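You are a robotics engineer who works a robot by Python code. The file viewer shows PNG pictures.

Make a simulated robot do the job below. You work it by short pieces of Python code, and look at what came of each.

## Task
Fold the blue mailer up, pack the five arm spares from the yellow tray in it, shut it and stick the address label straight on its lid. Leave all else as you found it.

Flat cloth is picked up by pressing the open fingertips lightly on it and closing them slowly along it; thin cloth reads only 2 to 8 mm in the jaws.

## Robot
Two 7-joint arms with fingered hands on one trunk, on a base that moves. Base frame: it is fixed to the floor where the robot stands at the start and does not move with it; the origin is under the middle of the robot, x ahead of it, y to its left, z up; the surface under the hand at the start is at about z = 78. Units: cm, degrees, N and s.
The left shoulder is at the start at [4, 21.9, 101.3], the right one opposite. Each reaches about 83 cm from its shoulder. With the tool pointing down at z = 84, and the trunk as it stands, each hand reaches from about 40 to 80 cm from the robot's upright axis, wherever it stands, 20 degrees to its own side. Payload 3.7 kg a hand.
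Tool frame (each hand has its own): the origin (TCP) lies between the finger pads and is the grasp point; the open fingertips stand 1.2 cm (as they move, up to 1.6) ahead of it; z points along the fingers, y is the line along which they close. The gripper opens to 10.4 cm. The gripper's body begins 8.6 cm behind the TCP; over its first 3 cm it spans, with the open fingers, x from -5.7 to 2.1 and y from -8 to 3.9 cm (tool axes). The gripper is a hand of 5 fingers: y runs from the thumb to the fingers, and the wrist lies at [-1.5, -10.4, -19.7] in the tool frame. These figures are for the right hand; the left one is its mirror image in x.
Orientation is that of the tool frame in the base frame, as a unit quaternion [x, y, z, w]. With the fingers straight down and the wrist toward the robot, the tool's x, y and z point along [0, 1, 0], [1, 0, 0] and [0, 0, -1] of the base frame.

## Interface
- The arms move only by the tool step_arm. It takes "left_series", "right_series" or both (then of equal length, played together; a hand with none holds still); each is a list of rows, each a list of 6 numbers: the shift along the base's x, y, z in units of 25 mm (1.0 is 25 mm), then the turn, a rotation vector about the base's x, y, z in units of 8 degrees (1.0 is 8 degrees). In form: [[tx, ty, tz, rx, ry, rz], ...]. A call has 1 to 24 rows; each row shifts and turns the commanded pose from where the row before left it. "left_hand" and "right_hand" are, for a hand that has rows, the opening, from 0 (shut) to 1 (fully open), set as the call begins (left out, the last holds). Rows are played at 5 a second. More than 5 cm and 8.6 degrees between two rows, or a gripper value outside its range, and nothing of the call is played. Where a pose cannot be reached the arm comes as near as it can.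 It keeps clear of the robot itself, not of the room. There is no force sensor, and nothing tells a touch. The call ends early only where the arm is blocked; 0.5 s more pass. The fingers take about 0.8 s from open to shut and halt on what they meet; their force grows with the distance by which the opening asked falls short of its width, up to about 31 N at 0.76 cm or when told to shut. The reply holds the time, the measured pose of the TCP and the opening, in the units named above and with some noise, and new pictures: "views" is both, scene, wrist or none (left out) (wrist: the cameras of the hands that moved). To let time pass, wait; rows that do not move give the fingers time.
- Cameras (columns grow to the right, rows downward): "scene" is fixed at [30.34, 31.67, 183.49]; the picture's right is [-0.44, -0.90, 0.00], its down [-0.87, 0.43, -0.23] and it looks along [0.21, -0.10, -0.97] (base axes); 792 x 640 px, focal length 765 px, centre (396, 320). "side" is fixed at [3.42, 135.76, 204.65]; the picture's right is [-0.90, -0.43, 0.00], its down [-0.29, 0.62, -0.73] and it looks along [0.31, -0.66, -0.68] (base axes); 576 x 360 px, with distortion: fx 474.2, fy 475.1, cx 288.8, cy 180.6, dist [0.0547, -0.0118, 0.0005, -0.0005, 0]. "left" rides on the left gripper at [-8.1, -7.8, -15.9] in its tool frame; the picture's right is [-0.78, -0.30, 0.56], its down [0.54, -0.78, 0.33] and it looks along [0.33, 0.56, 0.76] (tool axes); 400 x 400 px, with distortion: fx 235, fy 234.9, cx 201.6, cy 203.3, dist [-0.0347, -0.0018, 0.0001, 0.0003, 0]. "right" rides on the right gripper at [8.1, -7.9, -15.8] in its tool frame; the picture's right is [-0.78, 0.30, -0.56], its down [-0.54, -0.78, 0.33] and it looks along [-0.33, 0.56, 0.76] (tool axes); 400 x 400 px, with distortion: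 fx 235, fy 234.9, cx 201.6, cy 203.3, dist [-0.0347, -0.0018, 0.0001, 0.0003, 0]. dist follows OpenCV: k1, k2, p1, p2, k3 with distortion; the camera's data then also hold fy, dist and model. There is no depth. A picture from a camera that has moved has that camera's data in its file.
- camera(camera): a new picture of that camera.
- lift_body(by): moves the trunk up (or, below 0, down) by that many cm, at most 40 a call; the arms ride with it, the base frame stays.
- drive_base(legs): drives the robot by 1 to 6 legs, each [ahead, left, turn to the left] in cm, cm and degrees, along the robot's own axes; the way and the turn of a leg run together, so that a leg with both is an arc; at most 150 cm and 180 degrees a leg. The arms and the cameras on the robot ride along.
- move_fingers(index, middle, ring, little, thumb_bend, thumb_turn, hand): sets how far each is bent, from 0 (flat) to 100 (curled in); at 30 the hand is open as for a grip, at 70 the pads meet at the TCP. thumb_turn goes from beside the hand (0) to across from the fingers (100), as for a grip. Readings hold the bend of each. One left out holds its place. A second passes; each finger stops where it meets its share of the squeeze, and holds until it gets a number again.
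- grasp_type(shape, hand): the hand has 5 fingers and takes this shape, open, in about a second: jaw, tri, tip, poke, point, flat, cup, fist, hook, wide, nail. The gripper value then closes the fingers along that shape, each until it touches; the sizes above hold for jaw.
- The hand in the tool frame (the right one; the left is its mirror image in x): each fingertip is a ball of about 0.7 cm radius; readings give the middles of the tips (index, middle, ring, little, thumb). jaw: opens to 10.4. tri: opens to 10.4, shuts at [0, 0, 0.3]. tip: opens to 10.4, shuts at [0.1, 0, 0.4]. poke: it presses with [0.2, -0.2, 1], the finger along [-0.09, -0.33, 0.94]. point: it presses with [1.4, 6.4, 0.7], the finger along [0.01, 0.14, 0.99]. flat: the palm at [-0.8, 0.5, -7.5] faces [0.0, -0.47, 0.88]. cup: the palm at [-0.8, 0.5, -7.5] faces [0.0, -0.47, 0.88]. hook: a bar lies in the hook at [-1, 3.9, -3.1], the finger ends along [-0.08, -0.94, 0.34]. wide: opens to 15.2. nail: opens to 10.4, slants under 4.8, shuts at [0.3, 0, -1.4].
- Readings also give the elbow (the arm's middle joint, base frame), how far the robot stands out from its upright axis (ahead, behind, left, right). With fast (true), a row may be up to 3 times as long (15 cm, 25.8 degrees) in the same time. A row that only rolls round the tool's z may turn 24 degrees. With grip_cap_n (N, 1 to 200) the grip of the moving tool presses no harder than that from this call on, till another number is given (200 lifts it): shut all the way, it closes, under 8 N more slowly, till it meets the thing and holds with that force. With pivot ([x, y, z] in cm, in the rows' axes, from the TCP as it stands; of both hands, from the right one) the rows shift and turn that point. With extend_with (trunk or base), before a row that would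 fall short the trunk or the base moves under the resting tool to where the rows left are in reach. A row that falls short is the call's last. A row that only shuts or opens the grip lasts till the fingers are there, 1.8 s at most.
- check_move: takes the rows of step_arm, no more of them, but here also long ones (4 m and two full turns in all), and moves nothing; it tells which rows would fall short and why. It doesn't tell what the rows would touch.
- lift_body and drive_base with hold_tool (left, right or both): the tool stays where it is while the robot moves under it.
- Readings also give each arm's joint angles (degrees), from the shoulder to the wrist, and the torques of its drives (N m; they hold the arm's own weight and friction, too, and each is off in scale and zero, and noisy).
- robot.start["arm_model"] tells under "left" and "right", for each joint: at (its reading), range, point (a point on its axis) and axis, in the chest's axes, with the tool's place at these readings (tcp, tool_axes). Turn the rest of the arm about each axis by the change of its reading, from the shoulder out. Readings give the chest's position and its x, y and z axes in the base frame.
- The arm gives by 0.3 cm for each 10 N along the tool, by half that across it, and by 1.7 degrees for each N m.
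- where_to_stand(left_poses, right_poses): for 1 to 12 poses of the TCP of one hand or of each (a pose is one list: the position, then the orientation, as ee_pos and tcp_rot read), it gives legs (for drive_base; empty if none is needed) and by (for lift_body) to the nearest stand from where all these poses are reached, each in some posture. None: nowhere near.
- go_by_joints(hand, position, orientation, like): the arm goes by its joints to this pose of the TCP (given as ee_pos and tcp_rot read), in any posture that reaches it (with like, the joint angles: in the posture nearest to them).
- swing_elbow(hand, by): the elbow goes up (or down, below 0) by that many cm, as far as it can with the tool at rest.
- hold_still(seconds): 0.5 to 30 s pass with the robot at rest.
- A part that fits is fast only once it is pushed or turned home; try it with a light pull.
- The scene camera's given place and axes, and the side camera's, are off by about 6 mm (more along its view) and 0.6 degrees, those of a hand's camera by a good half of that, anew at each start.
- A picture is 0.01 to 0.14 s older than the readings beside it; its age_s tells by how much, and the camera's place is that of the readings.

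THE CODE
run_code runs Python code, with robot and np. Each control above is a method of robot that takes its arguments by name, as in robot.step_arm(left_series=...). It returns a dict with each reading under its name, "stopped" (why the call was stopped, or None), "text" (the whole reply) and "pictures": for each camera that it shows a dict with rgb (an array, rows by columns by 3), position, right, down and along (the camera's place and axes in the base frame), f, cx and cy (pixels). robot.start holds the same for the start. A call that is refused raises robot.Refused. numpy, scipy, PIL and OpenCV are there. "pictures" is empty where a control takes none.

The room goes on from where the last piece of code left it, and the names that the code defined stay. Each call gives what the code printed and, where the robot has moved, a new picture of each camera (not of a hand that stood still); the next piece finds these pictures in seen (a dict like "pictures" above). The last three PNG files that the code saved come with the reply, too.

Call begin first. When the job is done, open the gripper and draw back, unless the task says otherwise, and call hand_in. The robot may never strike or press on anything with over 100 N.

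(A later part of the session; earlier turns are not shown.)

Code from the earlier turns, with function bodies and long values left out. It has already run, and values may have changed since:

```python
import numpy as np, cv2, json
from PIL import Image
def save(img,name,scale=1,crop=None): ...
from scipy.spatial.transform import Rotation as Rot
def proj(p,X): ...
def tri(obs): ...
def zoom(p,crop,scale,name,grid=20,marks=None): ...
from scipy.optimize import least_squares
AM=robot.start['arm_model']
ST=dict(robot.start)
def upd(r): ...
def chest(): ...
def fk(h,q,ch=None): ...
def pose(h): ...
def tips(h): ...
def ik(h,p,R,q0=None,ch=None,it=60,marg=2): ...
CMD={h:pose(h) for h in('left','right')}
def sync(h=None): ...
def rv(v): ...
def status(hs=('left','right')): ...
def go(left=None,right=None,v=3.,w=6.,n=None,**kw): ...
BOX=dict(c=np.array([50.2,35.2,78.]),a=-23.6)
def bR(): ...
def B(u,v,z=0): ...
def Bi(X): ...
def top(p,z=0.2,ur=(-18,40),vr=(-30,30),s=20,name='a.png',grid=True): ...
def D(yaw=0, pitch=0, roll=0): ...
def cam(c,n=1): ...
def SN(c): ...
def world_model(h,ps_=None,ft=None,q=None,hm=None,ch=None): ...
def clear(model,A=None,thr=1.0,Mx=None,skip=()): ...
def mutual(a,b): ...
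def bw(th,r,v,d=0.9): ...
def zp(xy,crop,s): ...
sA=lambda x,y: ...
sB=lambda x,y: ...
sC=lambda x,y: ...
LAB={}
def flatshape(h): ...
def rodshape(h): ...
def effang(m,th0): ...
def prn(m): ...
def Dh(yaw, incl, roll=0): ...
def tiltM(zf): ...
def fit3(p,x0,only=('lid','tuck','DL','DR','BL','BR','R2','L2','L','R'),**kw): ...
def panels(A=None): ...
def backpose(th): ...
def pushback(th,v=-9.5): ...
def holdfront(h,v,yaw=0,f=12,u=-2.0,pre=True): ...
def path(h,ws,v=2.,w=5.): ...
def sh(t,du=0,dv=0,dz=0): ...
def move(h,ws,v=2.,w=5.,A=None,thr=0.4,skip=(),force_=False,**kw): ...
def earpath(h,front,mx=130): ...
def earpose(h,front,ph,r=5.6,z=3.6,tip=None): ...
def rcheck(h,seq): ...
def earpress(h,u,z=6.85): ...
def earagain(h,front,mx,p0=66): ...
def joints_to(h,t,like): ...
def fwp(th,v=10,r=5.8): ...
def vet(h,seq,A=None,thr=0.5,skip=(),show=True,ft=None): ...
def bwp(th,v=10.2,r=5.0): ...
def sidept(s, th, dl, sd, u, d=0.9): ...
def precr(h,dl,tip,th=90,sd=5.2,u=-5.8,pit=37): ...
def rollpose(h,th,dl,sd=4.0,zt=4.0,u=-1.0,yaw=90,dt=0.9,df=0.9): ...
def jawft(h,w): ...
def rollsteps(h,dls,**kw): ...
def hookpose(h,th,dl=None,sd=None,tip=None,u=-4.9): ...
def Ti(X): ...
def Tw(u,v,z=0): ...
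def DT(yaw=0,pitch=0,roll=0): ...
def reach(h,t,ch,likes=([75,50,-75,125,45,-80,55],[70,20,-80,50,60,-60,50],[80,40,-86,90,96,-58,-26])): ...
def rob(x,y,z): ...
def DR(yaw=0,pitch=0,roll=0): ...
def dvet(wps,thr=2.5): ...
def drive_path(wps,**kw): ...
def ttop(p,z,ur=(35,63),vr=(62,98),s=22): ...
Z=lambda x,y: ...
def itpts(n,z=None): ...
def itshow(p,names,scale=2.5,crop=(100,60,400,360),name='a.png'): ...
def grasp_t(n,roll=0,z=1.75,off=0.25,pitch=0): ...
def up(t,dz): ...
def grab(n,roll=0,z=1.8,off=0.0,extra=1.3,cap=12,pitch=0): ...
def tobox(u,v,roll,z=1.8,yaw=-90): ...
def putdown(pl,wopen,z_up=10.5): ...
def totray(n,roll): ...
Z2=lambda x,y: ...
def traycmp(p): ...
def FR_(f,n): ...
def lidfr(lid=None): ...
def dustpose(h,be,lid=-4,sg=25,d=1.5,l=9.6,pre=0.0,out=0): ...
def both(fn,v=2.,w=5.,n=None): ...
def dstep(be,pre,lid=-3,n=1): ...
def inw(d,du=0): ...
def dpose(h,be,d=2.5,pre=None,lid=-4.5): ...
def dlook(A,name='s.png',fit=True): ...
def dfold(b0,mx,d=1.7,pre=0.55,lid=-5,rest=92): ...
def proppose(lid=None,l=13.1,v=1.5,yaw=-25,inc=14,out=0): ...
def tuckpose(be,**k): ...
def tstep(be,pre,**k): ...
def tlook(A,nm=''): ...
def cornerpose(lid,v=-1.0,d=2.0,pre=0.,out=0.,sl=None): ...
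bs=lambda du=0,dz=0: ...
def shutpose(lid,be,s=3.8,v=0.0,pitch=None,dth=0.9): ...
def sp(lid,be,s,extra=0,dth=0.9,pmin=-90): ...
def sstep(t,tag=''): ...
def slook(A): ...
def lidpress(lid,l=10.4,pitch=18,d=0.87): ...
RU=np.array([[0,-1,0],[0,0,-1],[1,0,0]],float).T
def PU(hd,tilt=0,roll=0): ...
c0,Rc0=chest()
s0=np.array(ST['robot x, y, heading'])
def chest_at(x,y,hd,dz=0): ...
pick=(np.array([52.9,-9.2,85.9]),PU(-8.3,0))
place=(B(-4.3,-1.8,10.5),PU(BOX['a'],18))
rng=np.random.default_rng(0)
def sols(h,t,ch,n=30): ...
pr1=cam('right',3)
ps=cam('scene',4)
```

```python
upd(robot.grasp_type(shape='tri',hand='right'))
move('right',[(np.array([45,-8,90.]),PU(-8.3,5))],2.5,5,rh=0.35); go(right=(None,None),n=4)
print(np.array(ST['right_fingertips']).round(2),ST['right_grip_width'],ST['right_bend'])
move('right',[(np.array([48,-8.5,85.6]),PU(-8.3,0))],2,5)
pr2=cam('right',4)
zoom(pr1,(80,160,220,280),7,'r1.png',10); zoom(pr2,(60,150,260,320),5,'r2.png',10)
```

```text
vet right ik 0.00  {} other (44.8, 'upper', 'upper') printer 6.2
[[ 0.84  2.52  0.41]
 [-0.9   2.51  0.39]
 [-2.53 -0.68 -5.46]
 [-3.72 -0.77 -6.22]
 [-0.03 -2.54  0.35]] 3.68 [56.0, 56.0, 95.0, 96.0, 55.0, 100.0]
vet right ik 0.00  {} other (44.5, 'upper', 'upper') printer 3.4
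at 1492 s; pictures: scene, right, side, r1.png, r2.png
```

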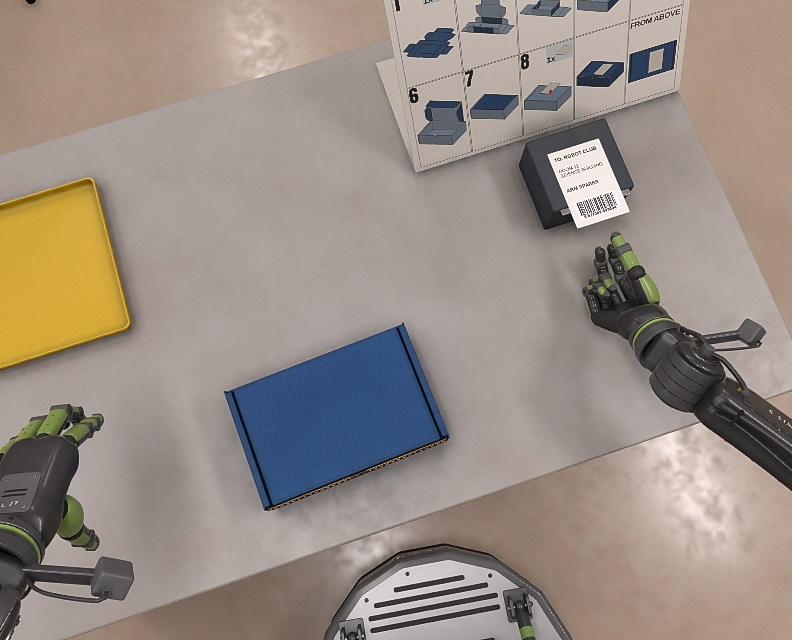

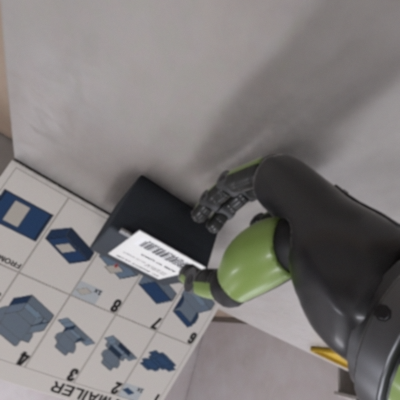

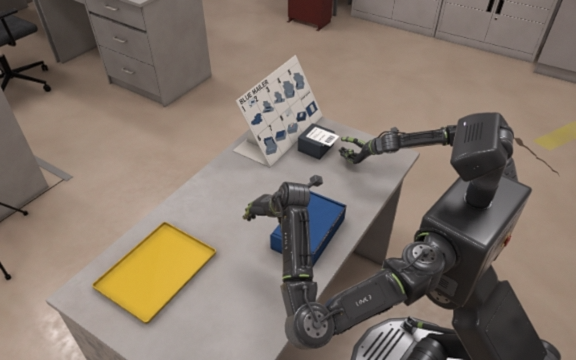

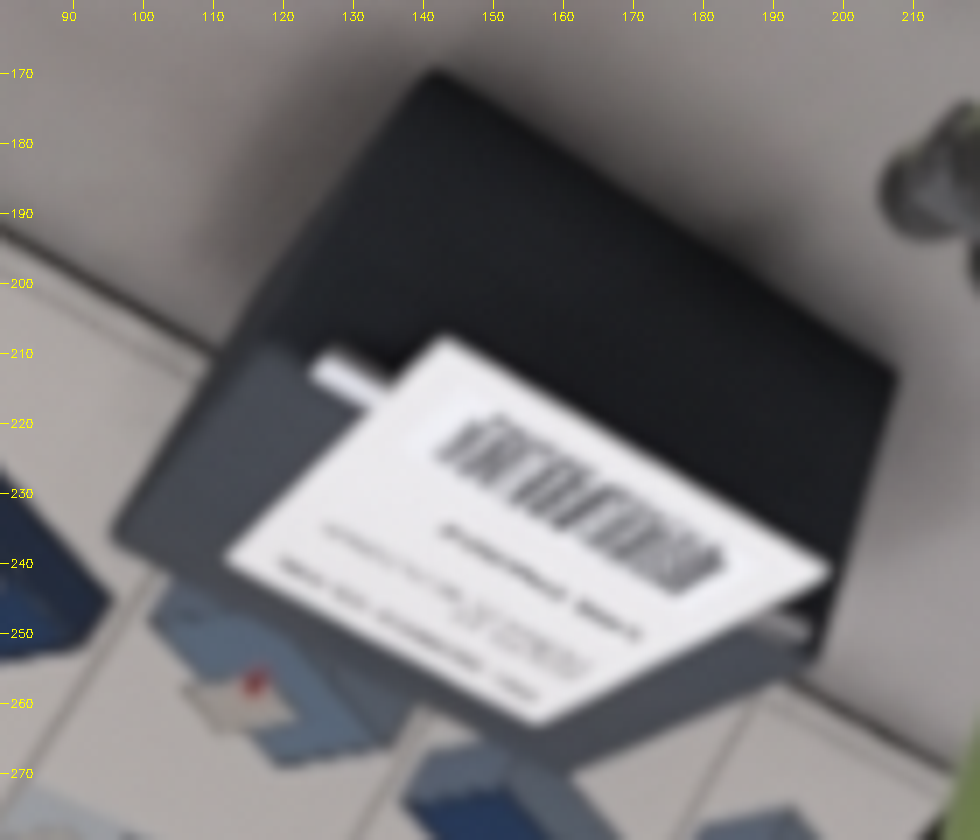

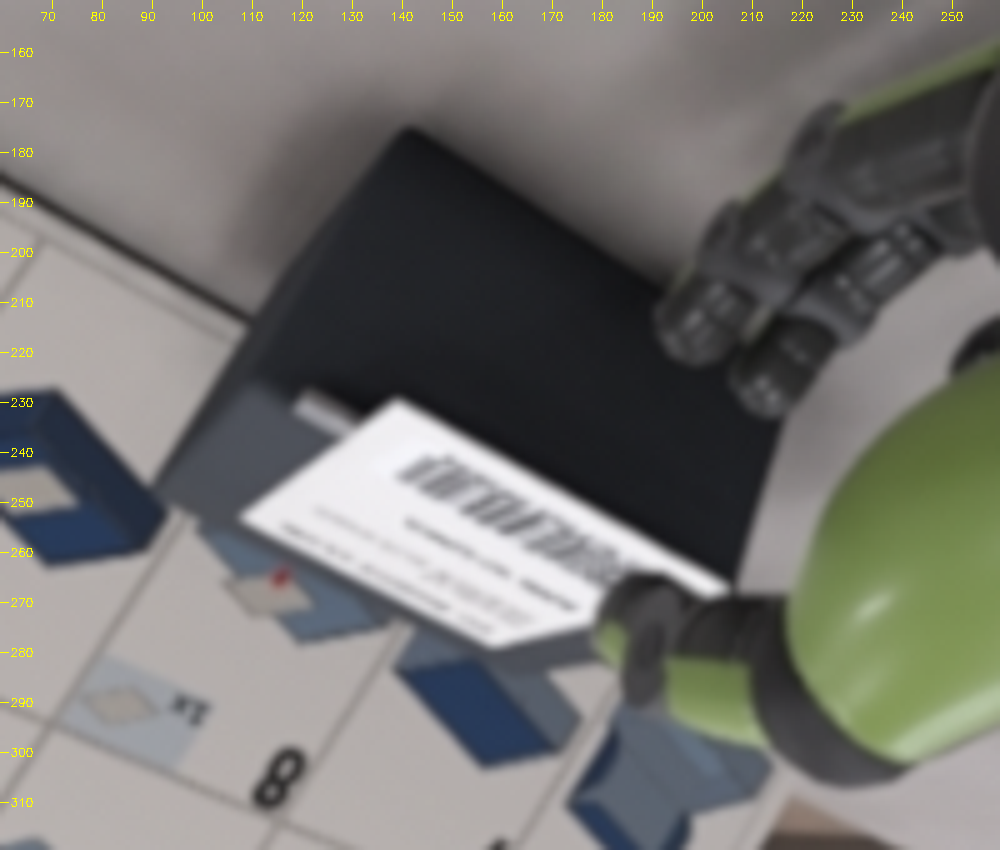

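```python
S=lambda x,y:(510+x/7-.5,110+y/7-.5); R1=lambda x,y:(80+x/7-.5,160+y/7-.5); R2=lambda x,y:(60+x/5-.5,150+y/5-.5)
obs={'TL':[(ps,S(257,312)),(pr1,R1(542,727)),(pr2,R2(495,651))],
'TR':[(ps,S(621,197)),(pr1,R1(222,556)),(pr2,R2(238,517))],
'BL':[(ps,S(471,833)),(pr1,R1(836,570)),(pr2,R2(738,587))],
'BR':[(ps,S(843,710)),(pr1,R1(443,334)),(pr2,R2(398,397))],
'barR':[(ps,S(847,587)),(pr1,R1(330,352)),(pr2,R2(308,390))],
'barL':[(ps,S(367,742)),(pr1,R1(812,632))]}
L2={}
for k,o in obs.items():
    X,e=tri(o); L2[k]=X; print(k,X.round(2),np.round(e,1))
Lc=np.mean([L2[k] for k in('TL','TR','BL','BR')],0); ax=(L2['TL']+L2['TR']-L2['BL']-L2['BR'])/2; print(Lc,np.linalg.norm(ax),np.degrees(np.arctan2(ax[1],ax[0])),np.linalg.norm(L2['TL']-L2['TR']),np.linalg.norm(L2['BL']-L2['BR']))
ax/=np.linalg.norm(ax); Nn=(L2['BL']+L2['BR'])/2; print('near mid',Nn,'bar at',(L2['barR']-Nn)@ax,(L2['barL']-Nn)@ax)
zoom(pr2,(60,150,260,320),5,'r2.png',10,marks=proj(pr2,tips('right')[[0,1,4]]))
```

```text
TL [63.65 -6.86 85.65] [0.  0.5 0.6]
TR [ 62.68 -14.6   85.54] [0.3 0.2 0.5]
BL [52.28 -5.34 85.49] [0.6 0.5 0.2]
BR [ 51.34 -13.07  85.45] [0.4 0.6 0.1]
barR [ 53.58 -14.51  85.27] [0.3 0.6 0.5]
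barL [54.84 -4.52 85.37] [0.4 0.4]
[57.49 -9.97 85.53] 11.45441544978492 -7.628371549238963 7.798857257839662 7.7851102009027695
near mid [51.81 -9.21 85.47] bar at 2.4568934914189073 2.3797373424504524
at 1492 s; pictures: r2.png
```

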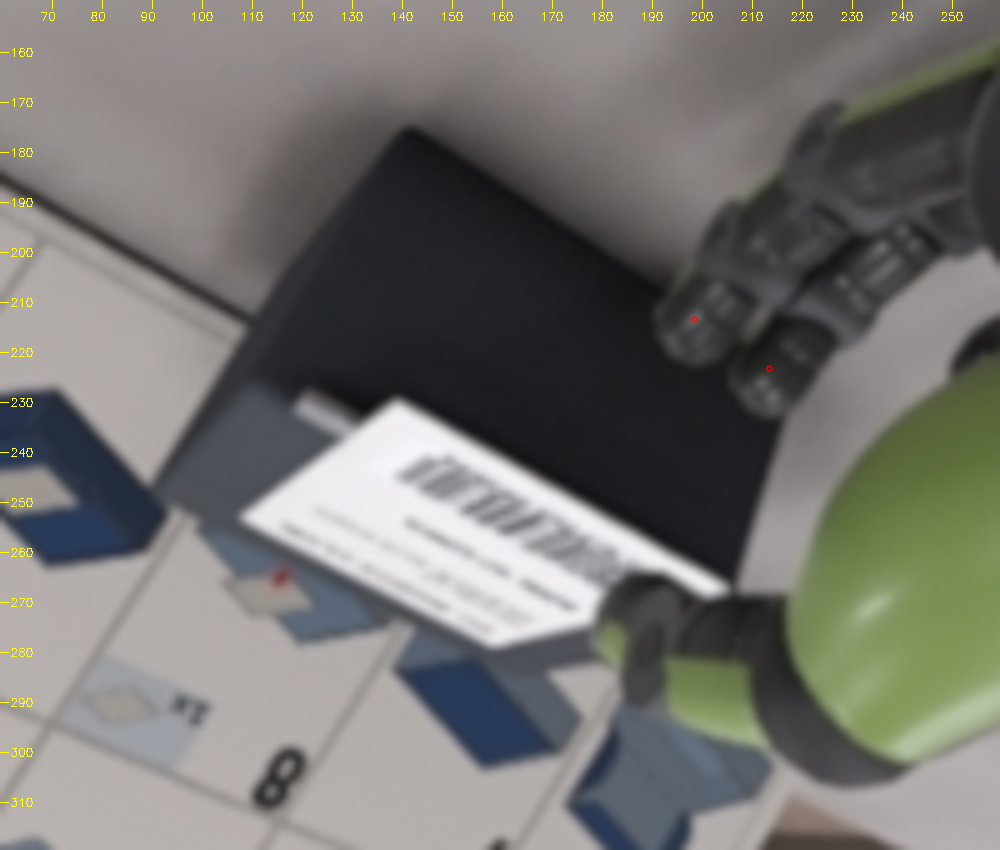

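```python
axl=rv([0,0,-7.63])@np.array([1.,0,0]); Gp=np.array([51.81,-9.21,85.52])+0.75*axl; Rg=PU(-7.63,0)
go(right=(Gp-3*axl,Rg),v=1,rh=0.22); go(right=(None,None),n=2)
go(right=(Gp,Rg),v=0.6)
status(['right']); print(((tips('right')-Nn)@rv([0,0,-7.63])).round(2))
p=cam('right',2); zoom(p,(80,150,280,330),5,'r.png',10,marks=proj(p,np.array([L2[k] for k in('TL','TR','BL','BR')])))
p=cam('scene',2); zoom(p,(520,120,690,290),6,'s.png',10,marks=proj(p,np.array([L2[k] for k in('TL','TR','BL','BR')])))
```

```text
right p [52.57 -9.15 85.46] err [ 0.02  0.16 -0.06] 0.1deg w 2.34 q [  66   52  -82   82   39  -32 -133]
[[ 1.2  -0.6  -1.93]
 [ 1.1   1.   -1.91]
 [-4.72  2.69  0.68]
 [-5.32  3.92  0.77]
 [ 1.06  0.04  1.82]]
at 1500 s; pictures: scene, right, side, r.png, s.png
```

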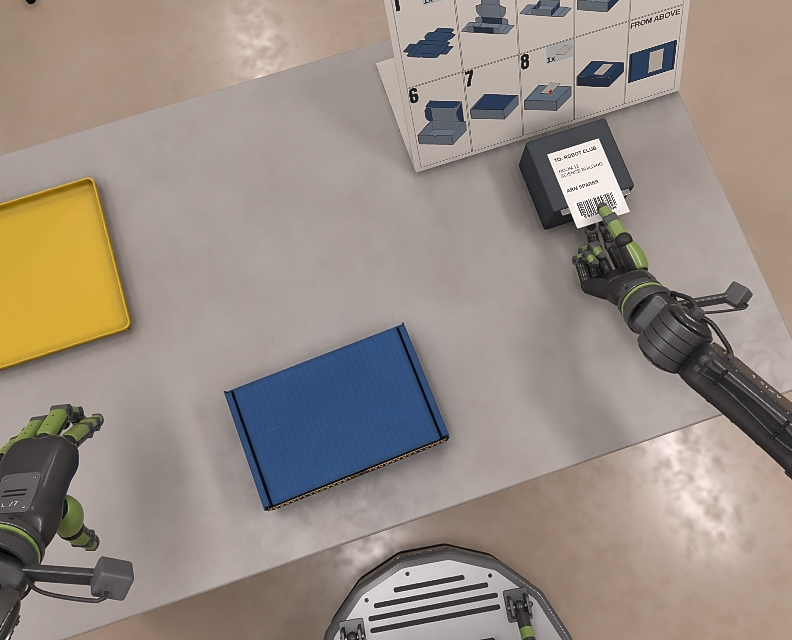

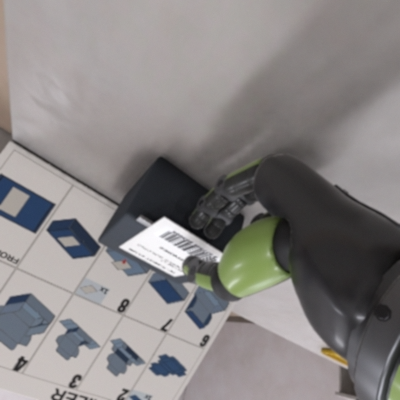

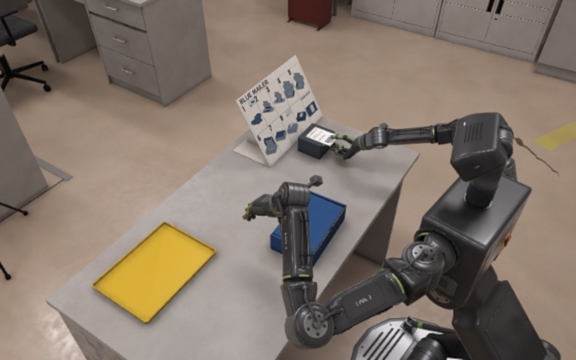

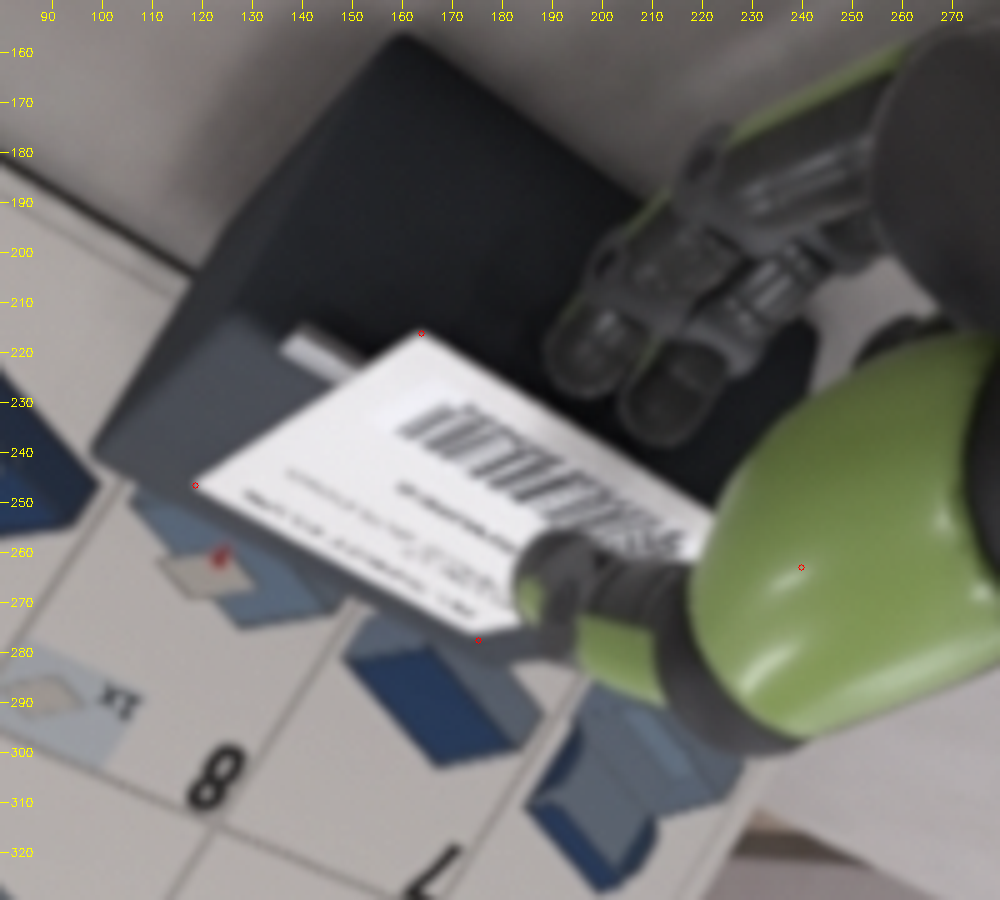

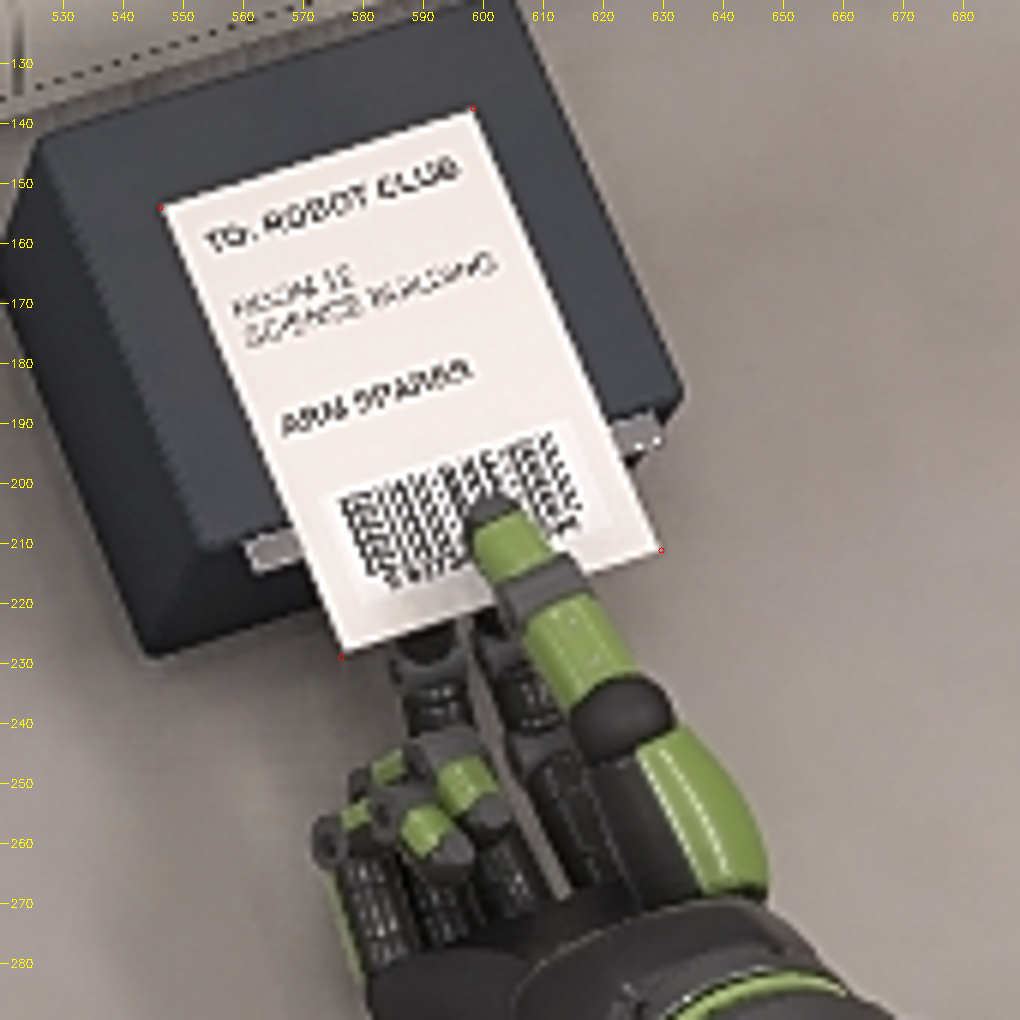

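```python
go(right=(None,None),n=1,rh=0.0,grip_cap_n=6); go(right=(None,None),n=4)
status(['right']); print(((tips('right')-Nn)@rv([0,0,-7.63])).round(2),ST['right_bend']); print(np.array(ST['right_fingertips']).round(2))
LC=np.array([L2[k] for k in('TL','TR','BR','BL')])
def lablook(marks=LC):
    p=cam('right',2); zoom(p,(80,150,280,330),5,'r.png',10,marks=proj(p,marks))
    q=cam('scene',2); c=proj(q,marks).mean(0).astype(int); zoom(q,(c[0]-70,c[1]-70,c[0]+100,c[1]+100),6,'s.png',10,marks=proj(q,marks)); return p,q
lablook();
```

```text
right p [52.53 -9.18 85.47] err [-0.02  0.13 -0.05] 0.1deg w 0.0 q [  66   52  -82   82   39  -32 -133]
[[ 1.15 -0.81 -0.25]
 [ 1.12  0.85 -0.21]
 [-5.76  2.6   0.74]
 [-6.32  3.74  0.7 ]
 [ 1.03  0.05  0.79]] [70.0, 71.0, 100.0, 100.0, 70.0, 100.0]
[[ 0.93  0.25  0.44]
 [-0.73  0.21  0.41]
 [-2.48 -0.73 -6.47]
 [-3.62 -0.69 -7.03]
 [ 0.07 -0.79  0.32]]
at 1506 s; pictures: scene, right, side, r.png, s.png
```

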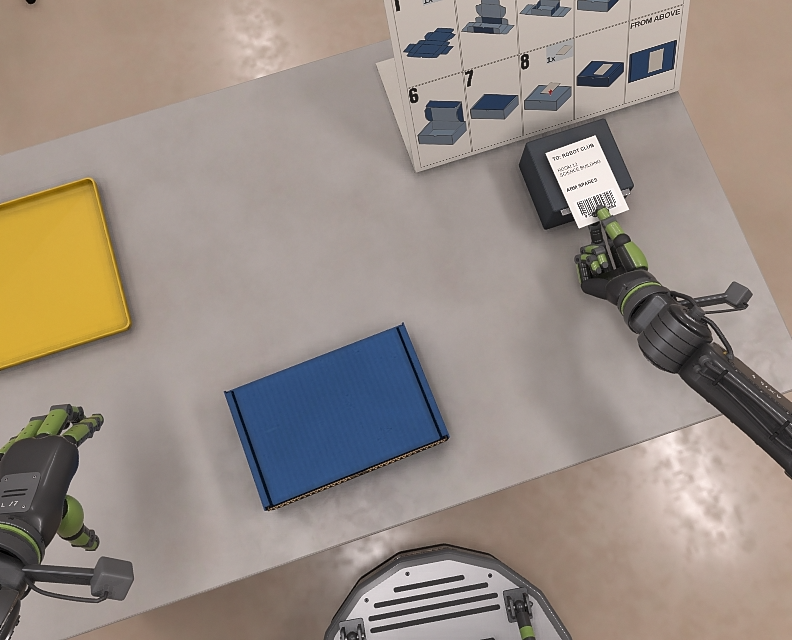

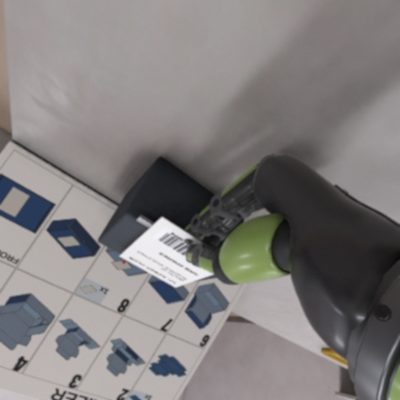

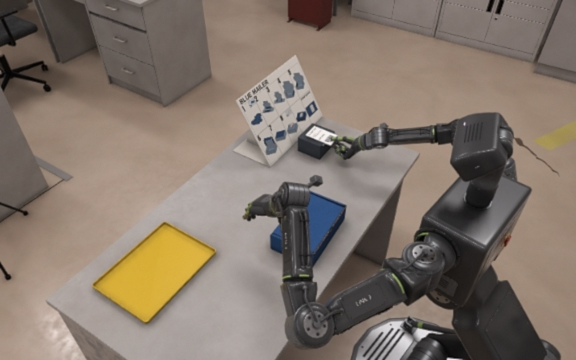

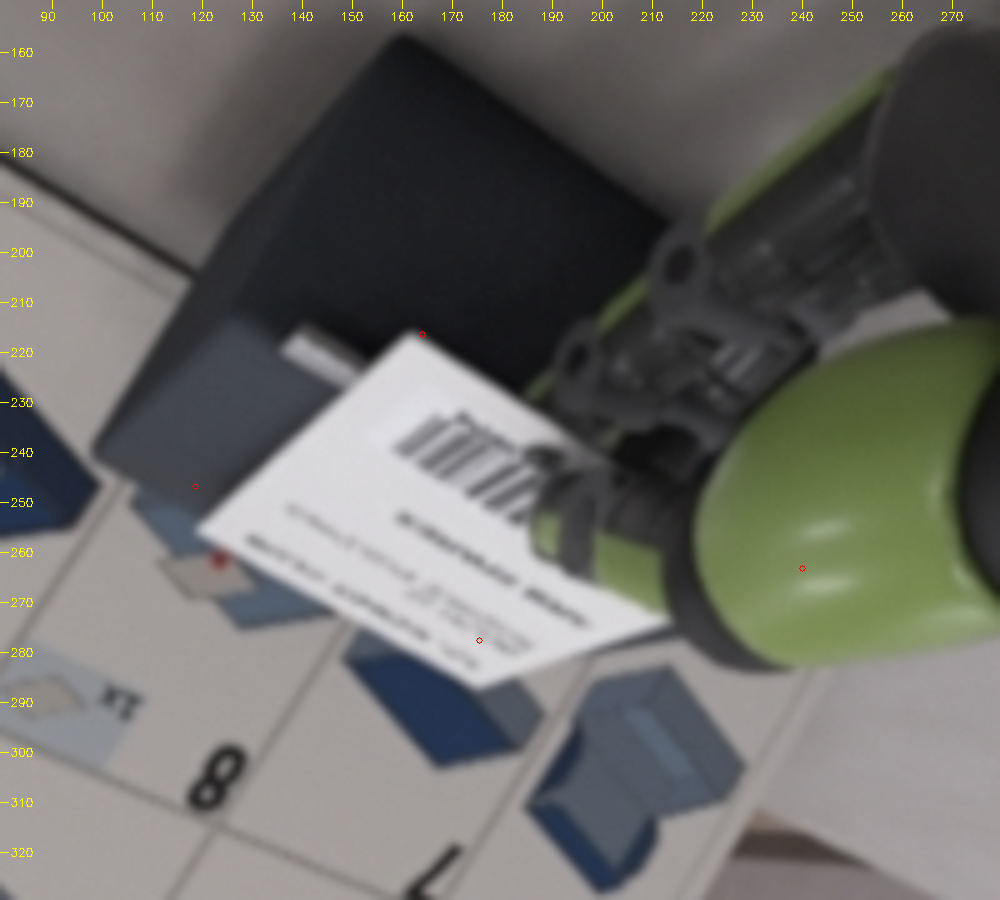

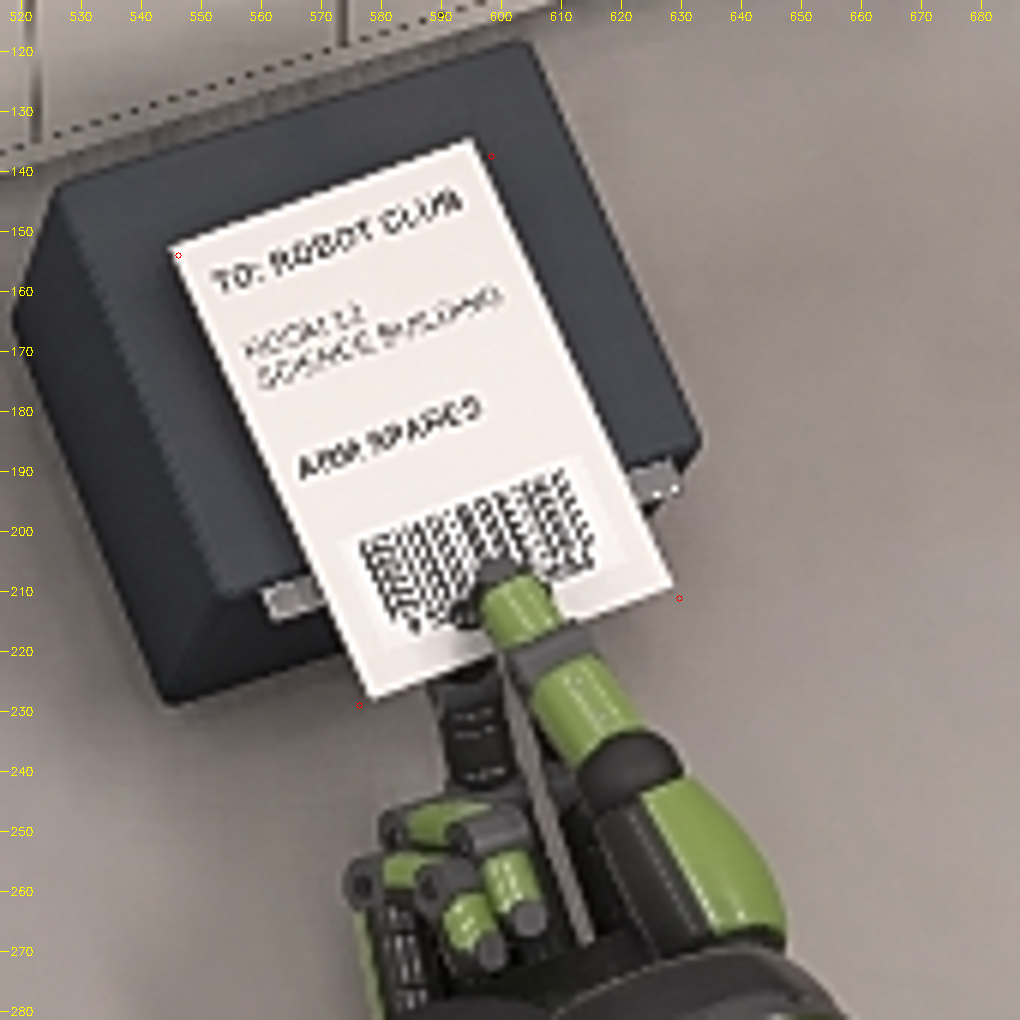

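```python
pa=cam('right',2)
go(right=(CMD['right'][0]+[0,0,1.5],None),v=0.4)
upd(robot.hold_still(seconds=3))
pb=cam('right',2); print(np.array(ST['right_fingertips']).round(2))
a=[np.array(Image.fromarray(x['rgb']).crop((100,195,250,305)).resize((750,550),Image.BICUBIC)) for x in(pa,pb)]; save(np.hstack(a),'r.png')
q=cam('scene',2); zoom(q,(520,120,690,290),6,'s.png',10,marks=proj(q,LC))
```

```text
[[ 0.93  0.25  0.44]
 [-0.73  0.21  0.41]
 [-2.49 -0.51 -6.45]
 [-3.76 -0.61 -7.15]
 [ 0.08 -0.9   0.35]]
at 1515 s; pictures: scene, right, side, r.png, s.png
```

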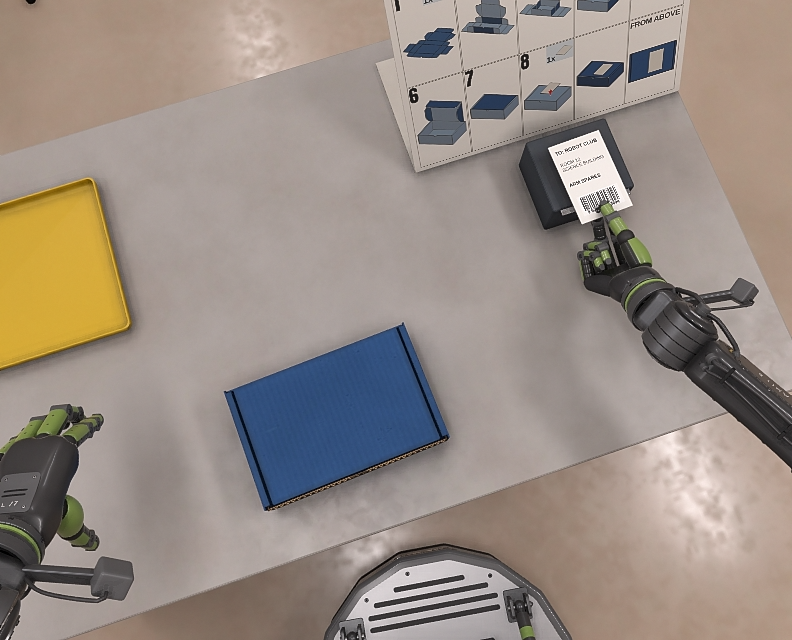

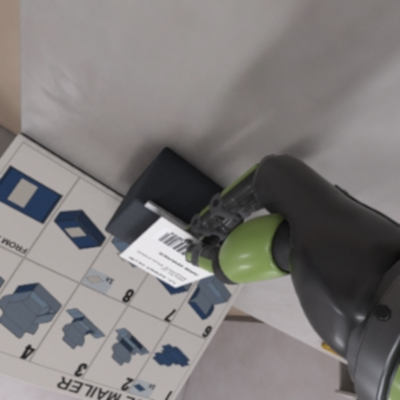

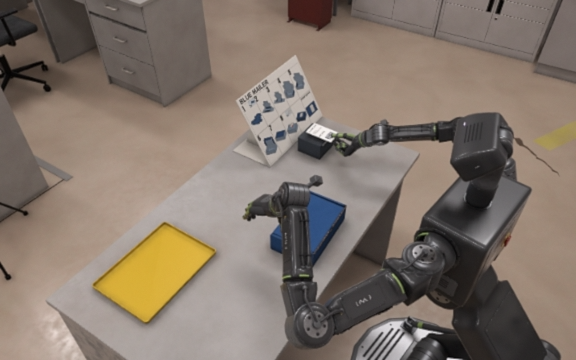

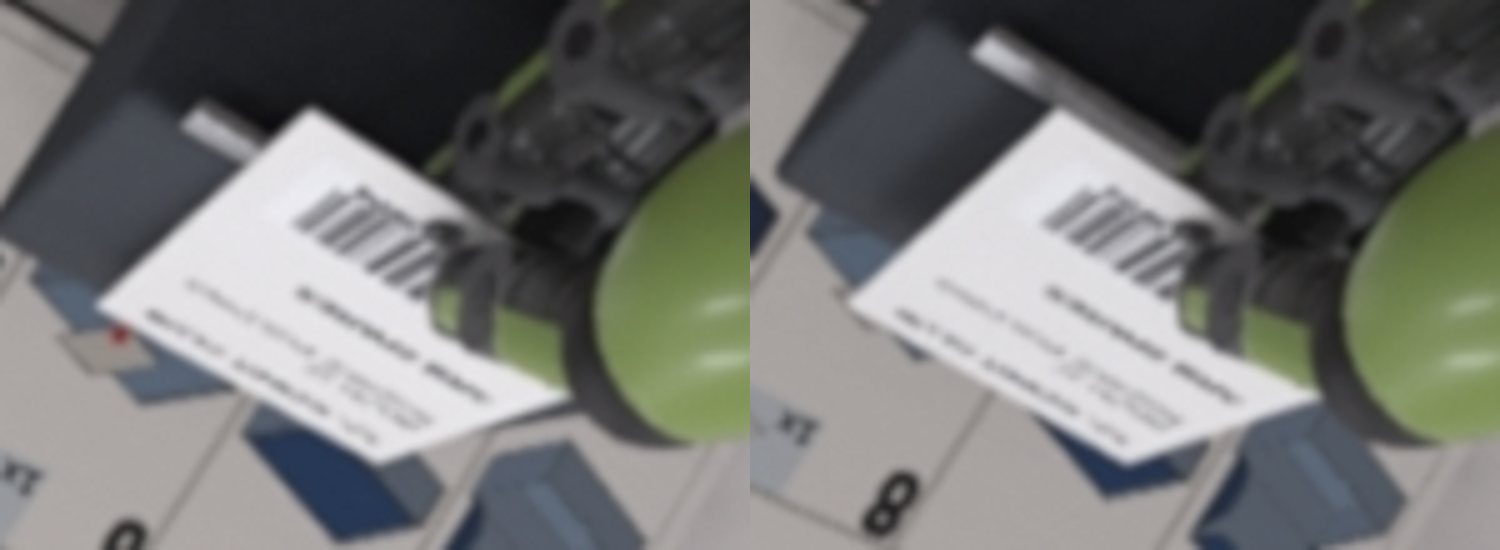

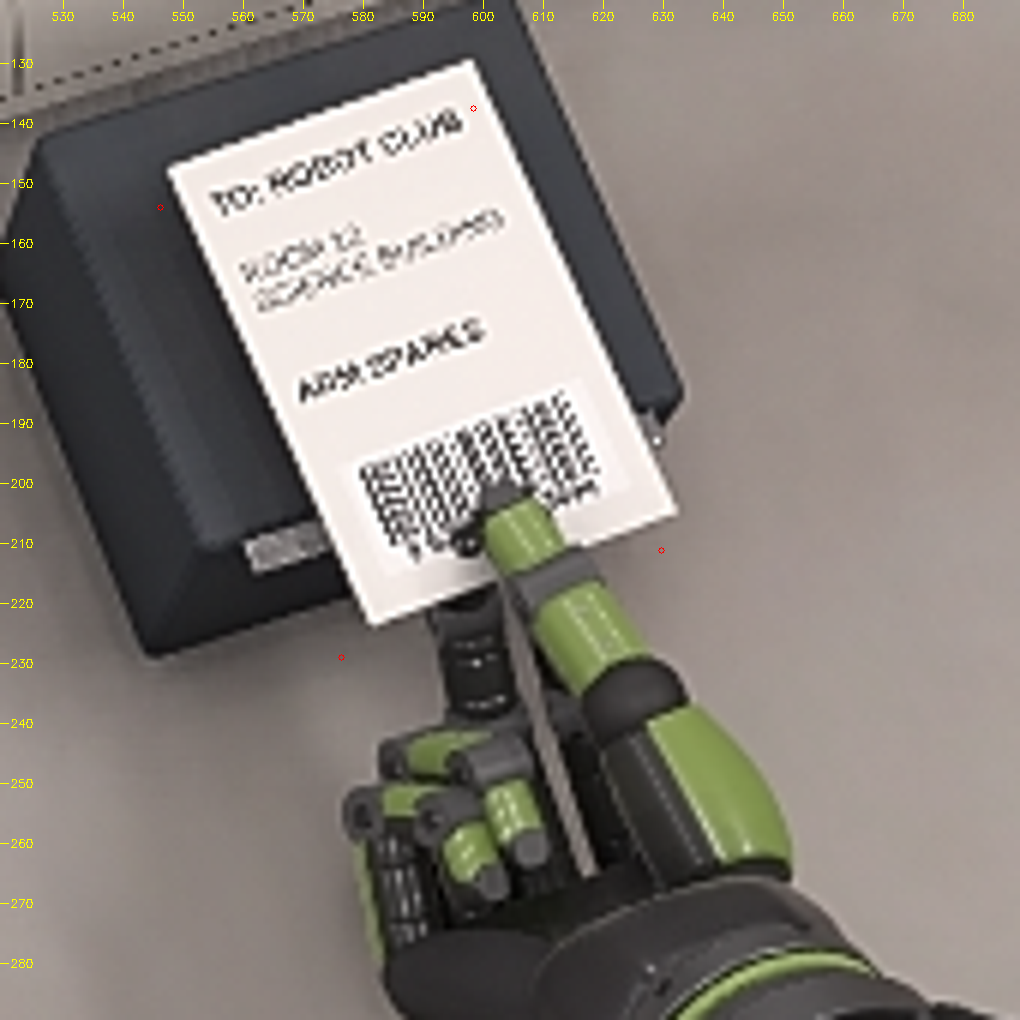

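```python
def corners_fit(p,X0,rg=4,show=None):
    # sub-pixel edges of the white label; returns points and normals per visible edge
    from scipy.ndimage import map_coordinates as mc
    g=cv2.GaussianBlur(p['rgb'].astype(np.float32).min(2),(0,0),0.5); uv=proj(p,X0); c=uv.mean(0); out=[]
    for i in range(4):
        for f in np.linspace(0.08,0.92,22):
            X=X0[i]+(X0[(i+1)%4]-X0[i])*f; u=proj(p,np.array([X,X+(X0[(i+1)%4]-X0[i])*0.01])); t=u[1]-u[0]; t/=np.linalg.norm(t); n=np.array([-t[1],t[0]]); n*=np.sign(n@(u[0]-c))
            ss=np.arange(-rg,rg+.01,0.1); v=mc(g,[u[0,1]+n[1]*ss,u[0,0]+n[0]*ss],order=1); d=v[:-10]-v[10:]; j=d.argmax()
            if d[j]>12 and 0<j<len(d)-1 and v[max(0,j-8):j+1].max()>195: out.append((i,f,u[0]+n*ss[j+5],n))
    return out
LW,LL=7.7,11.5
LM=np.array([[LL/2,LW/2,0],[LL/2,-LW/2,0],[-LL/2,-LW/2,0],[-LL/2,LW/2,0]])
def labfit(ps_,c,R,rgs=(5,3,2),prior=0.02):
    for rg in rgs:
        E=[corners_fit(p,c+LM@R.T,rg) for p in ps_]
        def res(x):
            X=c+x[:3]+LM@(rv(x[3:6])@R).T; r=[]
            for k,(p,e) in enumerate(zip(ps_,E)):
                if not e: continue
                P=np.array([X[i]+(X[(i+1)%4]-X[i])*f for i,f,_,_ in e]); r.append(((proj(p,P)-np.array([a[2] for a in e]))*np.array([a[3] for a in e])).sum(1)+x[6+k])
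            return np.r_[np.concatenate(r),x[:6]*prior,x[6:]*2]
        s=least_squares(res,np.zeros(6+len(ps_)),loss='cauchy',f_scale=0.4); c=c+s.x[:3]; R=rv(s.x[3:6])@R
    print('n',[len(e) for e in E],'med %.2f'%np.median(np.abs(s.fun)),'bias',s.x[6:].round(2)); return c,R
def ypr(R,ref=np.eye(3)): return Rot.from_matrix(ref.T@R).as_euler('ZYX',degrees=True).round(2)
Rl=rv([0,0,-6])@rv([0,-7,0]); cl=pose('right')[0]+Rl@np.array([LL/2-0.8,0,0])
cl,Rl=labfit([pb,q],cl,Rl); print(cl,ypr(Rl))
pp,RR=pose('right'); CT=RR.T@(cl-pp); RT=RR.T@Rl; print('in tool',CT.round(2),ypr(RT,RU.T))
zoom(pb,(80,150,280,330),5,'r.png',10,marks=proj(pb,cl+LM@Rl.T)); zoom(q,(520,120,690,290),6,'s.png',10,marks=proj(q,cl+LM@Rl.T))
```

```text
n [57, 79] med 0.11 bias [ 0.31 -0.11]
[57.61 -9.82 87.56] [-4.51 -4.23  3.13]
in tool [-0.15 -0.66  5.06] [ 3.11 -4.29  3.19]
at 1515 s; pictures: r.png, s.png
```

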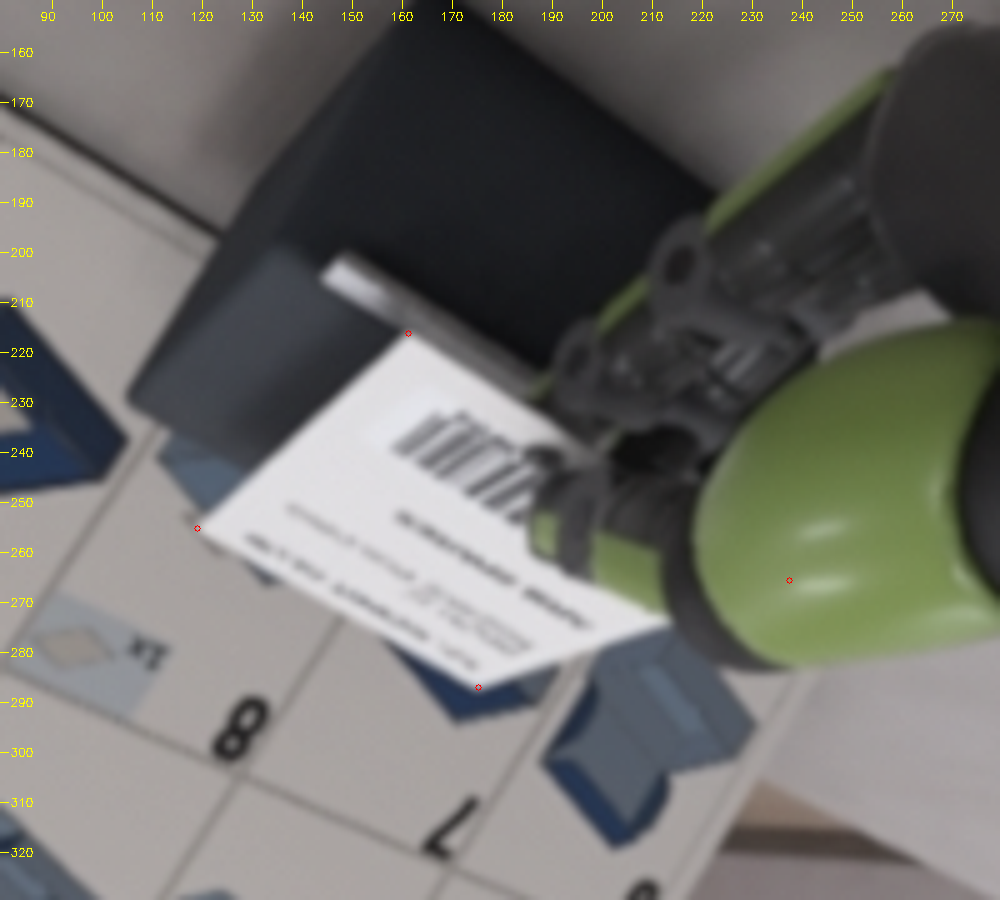

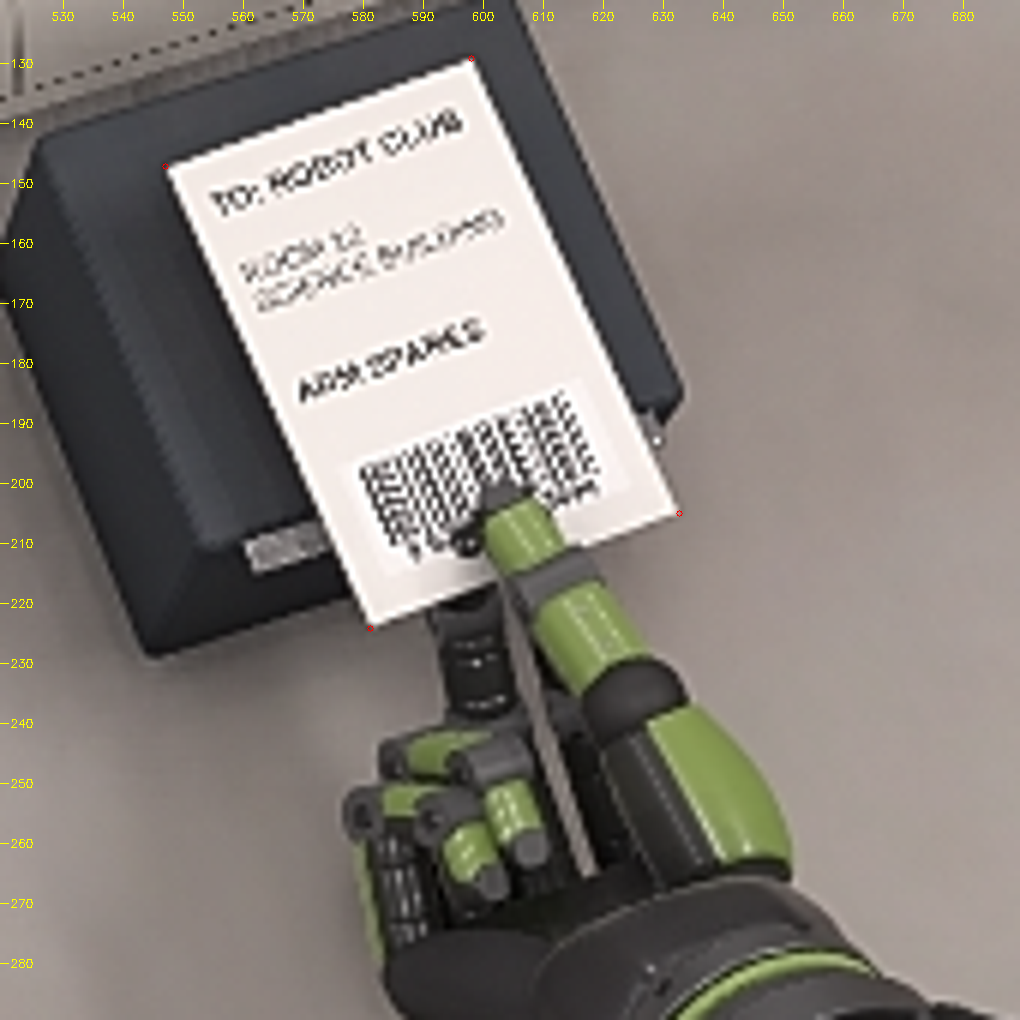

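```python
UF,VL,ZL=6.05,-1.8,7.5
def labpose(phi,h=0,du=0,dv=0,dyaw=0):
    Rl=bR()@rv([0,0,dyaw])@rv([0,phi,0]); c=B(UF+du,VL+dv,ZL+h)-Rl@np.array([LL/2,0,0]); R=Rl@RT.T; return c-R@CT,R
def labnow():
    p,R=pose('right'); return p+R@CT,R@RT
t=labpose(18); print(Bi(t[0]),clear(world_model('right',t),thr=2.5))
t=labpose(15); print(Bi(t[0]),clear(world_model('right',t),thr=2.5))
qr0=np.array([75,20,-90,110,40,-95,-90.]); ql0=np.array(ST['left_joint angles'])
lo,hi=np.array(AM['right']['range']).T; lol,hil=np.array(AM['left']['range']).T
for tu,tv,hd,dz in ((-33.8,38.07,-15.9,0),(-33.8,38.07,-15.9,8),(-36,46,-15.9,0),(-36,46,-15.9,8),(-38,42,-15.9,6),(-38,42,-7,6),(-40,40,-15.9,4)):
    X=Tw(tu,tv,0); ch=chest_at(X[0],X[1],hd,dz); q,e=ik('right',*labpose(18),qr0,ch,it=150)
    print((tu,tv,hd,dz),'R',q.round(),'%.2f'%e,end=' | ')
    for yw in(-55,-70):
        ql=ql0
        for y in np.linspace(-15,yw,6): ql,el=ik('left',B(5.3,-1.8,9),D(y,0,0),ql,ch,it=100)
        print('L',ql.round(),'%.2f'%el,end=' ')
    print()
```

```text
[-4.35 -1.69 10.58] {'F:middle1': 0.8, 'F:middle2': 0.9, 'lid:middle2': 1.1, 'tuck:middle2': 1.1, 'lid:middle1': 1.2, 'tuck:middle1': 1.2, 'lid:middle3': 1.4, 'F:ring1': 1.8, 'F:index1': 1.8, 'F:ring2': 1.9, 'F:index2': 1.9, 'tuck:middle3': 1.9, 'lid:index2': 2.0, 'lid:index3': 2.1, 'tuck:index2': 2.1, 'F:middle3': 2.2, 'lid:ring1': 2.2, 'lid:index1': 2.2, 'tuck:ring1': 2.2, 'tuck:index1': 2.2, 'lid:ring2': 2.3, 'tuck:ring2': 2.3, 'tuck:index3': 2.5}
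[-4.5  -1.69 10.03] {'F:middle1': 0.1, 'F:middle2': 0.2, 'lid:middle2': 0.4, 'tuck:middle2': 0.4, 'lid:middle1': 0.7, 'lid:middle3': 0.7, 'tuck:middle1': 0.7, 'F:ring1': 1.1, 'F:index2': 1.1, 'F:index1': 1.1, 'F:ring2': 1.2, 'lid:index3': 1.4, 'lid:index2': 1.4, 'tuck:middle3': 1.4, 'tuck:index2': 1.4, 'lid:ring1': 1.5, 'lid:index1': 1.5, 'tuck:ring1': 1.5, 'tuck:index1': 1.5, 'lid:ring2': 1.6, 'tuck:ring2': 1.6, 'F:middle3': 1.7, 'tuck:index3': 1.8, 'F:index3': 2.1, 'F:little1': 2.3, 'F:little2': 2.4}
(-33.8, 38.07, -15.9, 0) R [  75.    4.  -89.  109.   45. -100.  -91.] 0.00 | L [ 76.  38. -80.  96.  70. -57.  16.] 0.00 L [ 77.  37. -79.  90.  85. -56.  -9.] 0.01 
(-33.8, 38.07, -15.9, 8) R [ 68.   5. -97. 103.  36. -92. -89.] 0.00 | L [ 72.  36. -88.  91.  65. -46.  17.] 0.01 L [ 73.  36. -89.  85.  84. -44. -12.] 0.02 
(-36, 46, -15.9, 0) R [ 77.  19. -89. 115.  46. -94. -97.] 0.00 | L [ 77.  23. -80.  82.  68. -58.  17.] 0.00 L [ 77.  22. -78.  76.  82. -57.  -8.] 0.01 
(-36, 46, -15.9, 8) R [ 70.  19. -96. 109.  36. -86. -95.] 0.01 | L [ 72.  22. -86.  77.  65. -48.  17.] 0.01 L [ 73.  21. -86.  71.  82. -46. -11.] 0.02 
(-38, 42, -15.9, 6) R [ 72.  11. -94. 102.  40. -88. -96.] 0.01 | L [ 73.  27. -83.  78.  70. -49.   9.] 0.01 L [ 73.  25. -82.  71.  86. -50. -18.] 0.01 
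(-38, 42, -7, 6) R [ 71.  21. -93. 110.  39. -91. -91.] 0.00 | L [ 73.  12. -82.  66.  73. -50.  -0.] 0.01 L [ 73.  10. -79.  57.  88. -53. -27.] 0.01 
(-40, 40, -15.9, 4) R [ 74.   7. -92.  97.  43. -88. -99.] 0.00 | L [ 74.  28. -80.  75.  74. -52.   3.] 0.00 L [ 74.  26. -78.  67.  89. -54. -24.] 0.01
at 1515 s; pictures: none, as the robot has not moved
```

```python
go(right=(CMD['right'][0]+[-2,0,3],None),v=1)
upd(robot.lift_body(by=5)); sync(); status()
ws=[(np.array([43,5,97.]),PU(-7.6,10)),labpose(18,8)]
print(rcheck('right',path('right',ws+[labpose(18,0)],2,4)))
move('right',ws+[labpose(18,4)],2,4)
status(['right'])
pb=cam('right',2); q=cam('scene',2); cl,Rl=labfit([pb,q],*labnow()); print(Bi(cl),ypr(Rl,bR()))
pp,RR=pose('right'); print('in tool',(RR.T@(cl-pp)).round(2),ypr(RR.T@Rl,RU.T))
top(q,7.5,(-12,12),(-16,16),30,'t.png'); zoom(pb,(0,60,340,400),3,'r.png',20,marks=proj(pb,cl+LM@Rl.T))
```

```text
left p [ 46.    58.55 110.97] err [0. 0. 0.] 0.0deg w 9.51 q [ 90  75 -60 118  81 -87  36]
right p [50.58 -9.28 94.87] err [0. 0. 0.] 0.0deg w 0.0 q [  70   57  -83   91   43  -36 -133]
True
vet right ik 0.00  {} other (16.0, 'wrist', 'camera') printer 7.7
right p [39.18 33.12 92.79] err [-0.06  0.01  0.21] 0.2deg w 0.0 q [ 77   5 -91 109  46 -98 -89]
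n [56, 79] med 0.16 bias [ 1.12 -0.18]
[ 0.59 -1.69 13.09] [ 0.02 17.15 -0.06]
in tool [-0.3  -0.33  5.26] [ 3.24 -5.26  3.01]
at 1528 s; pictures: scene, right, left, side, t.png, r.png
```

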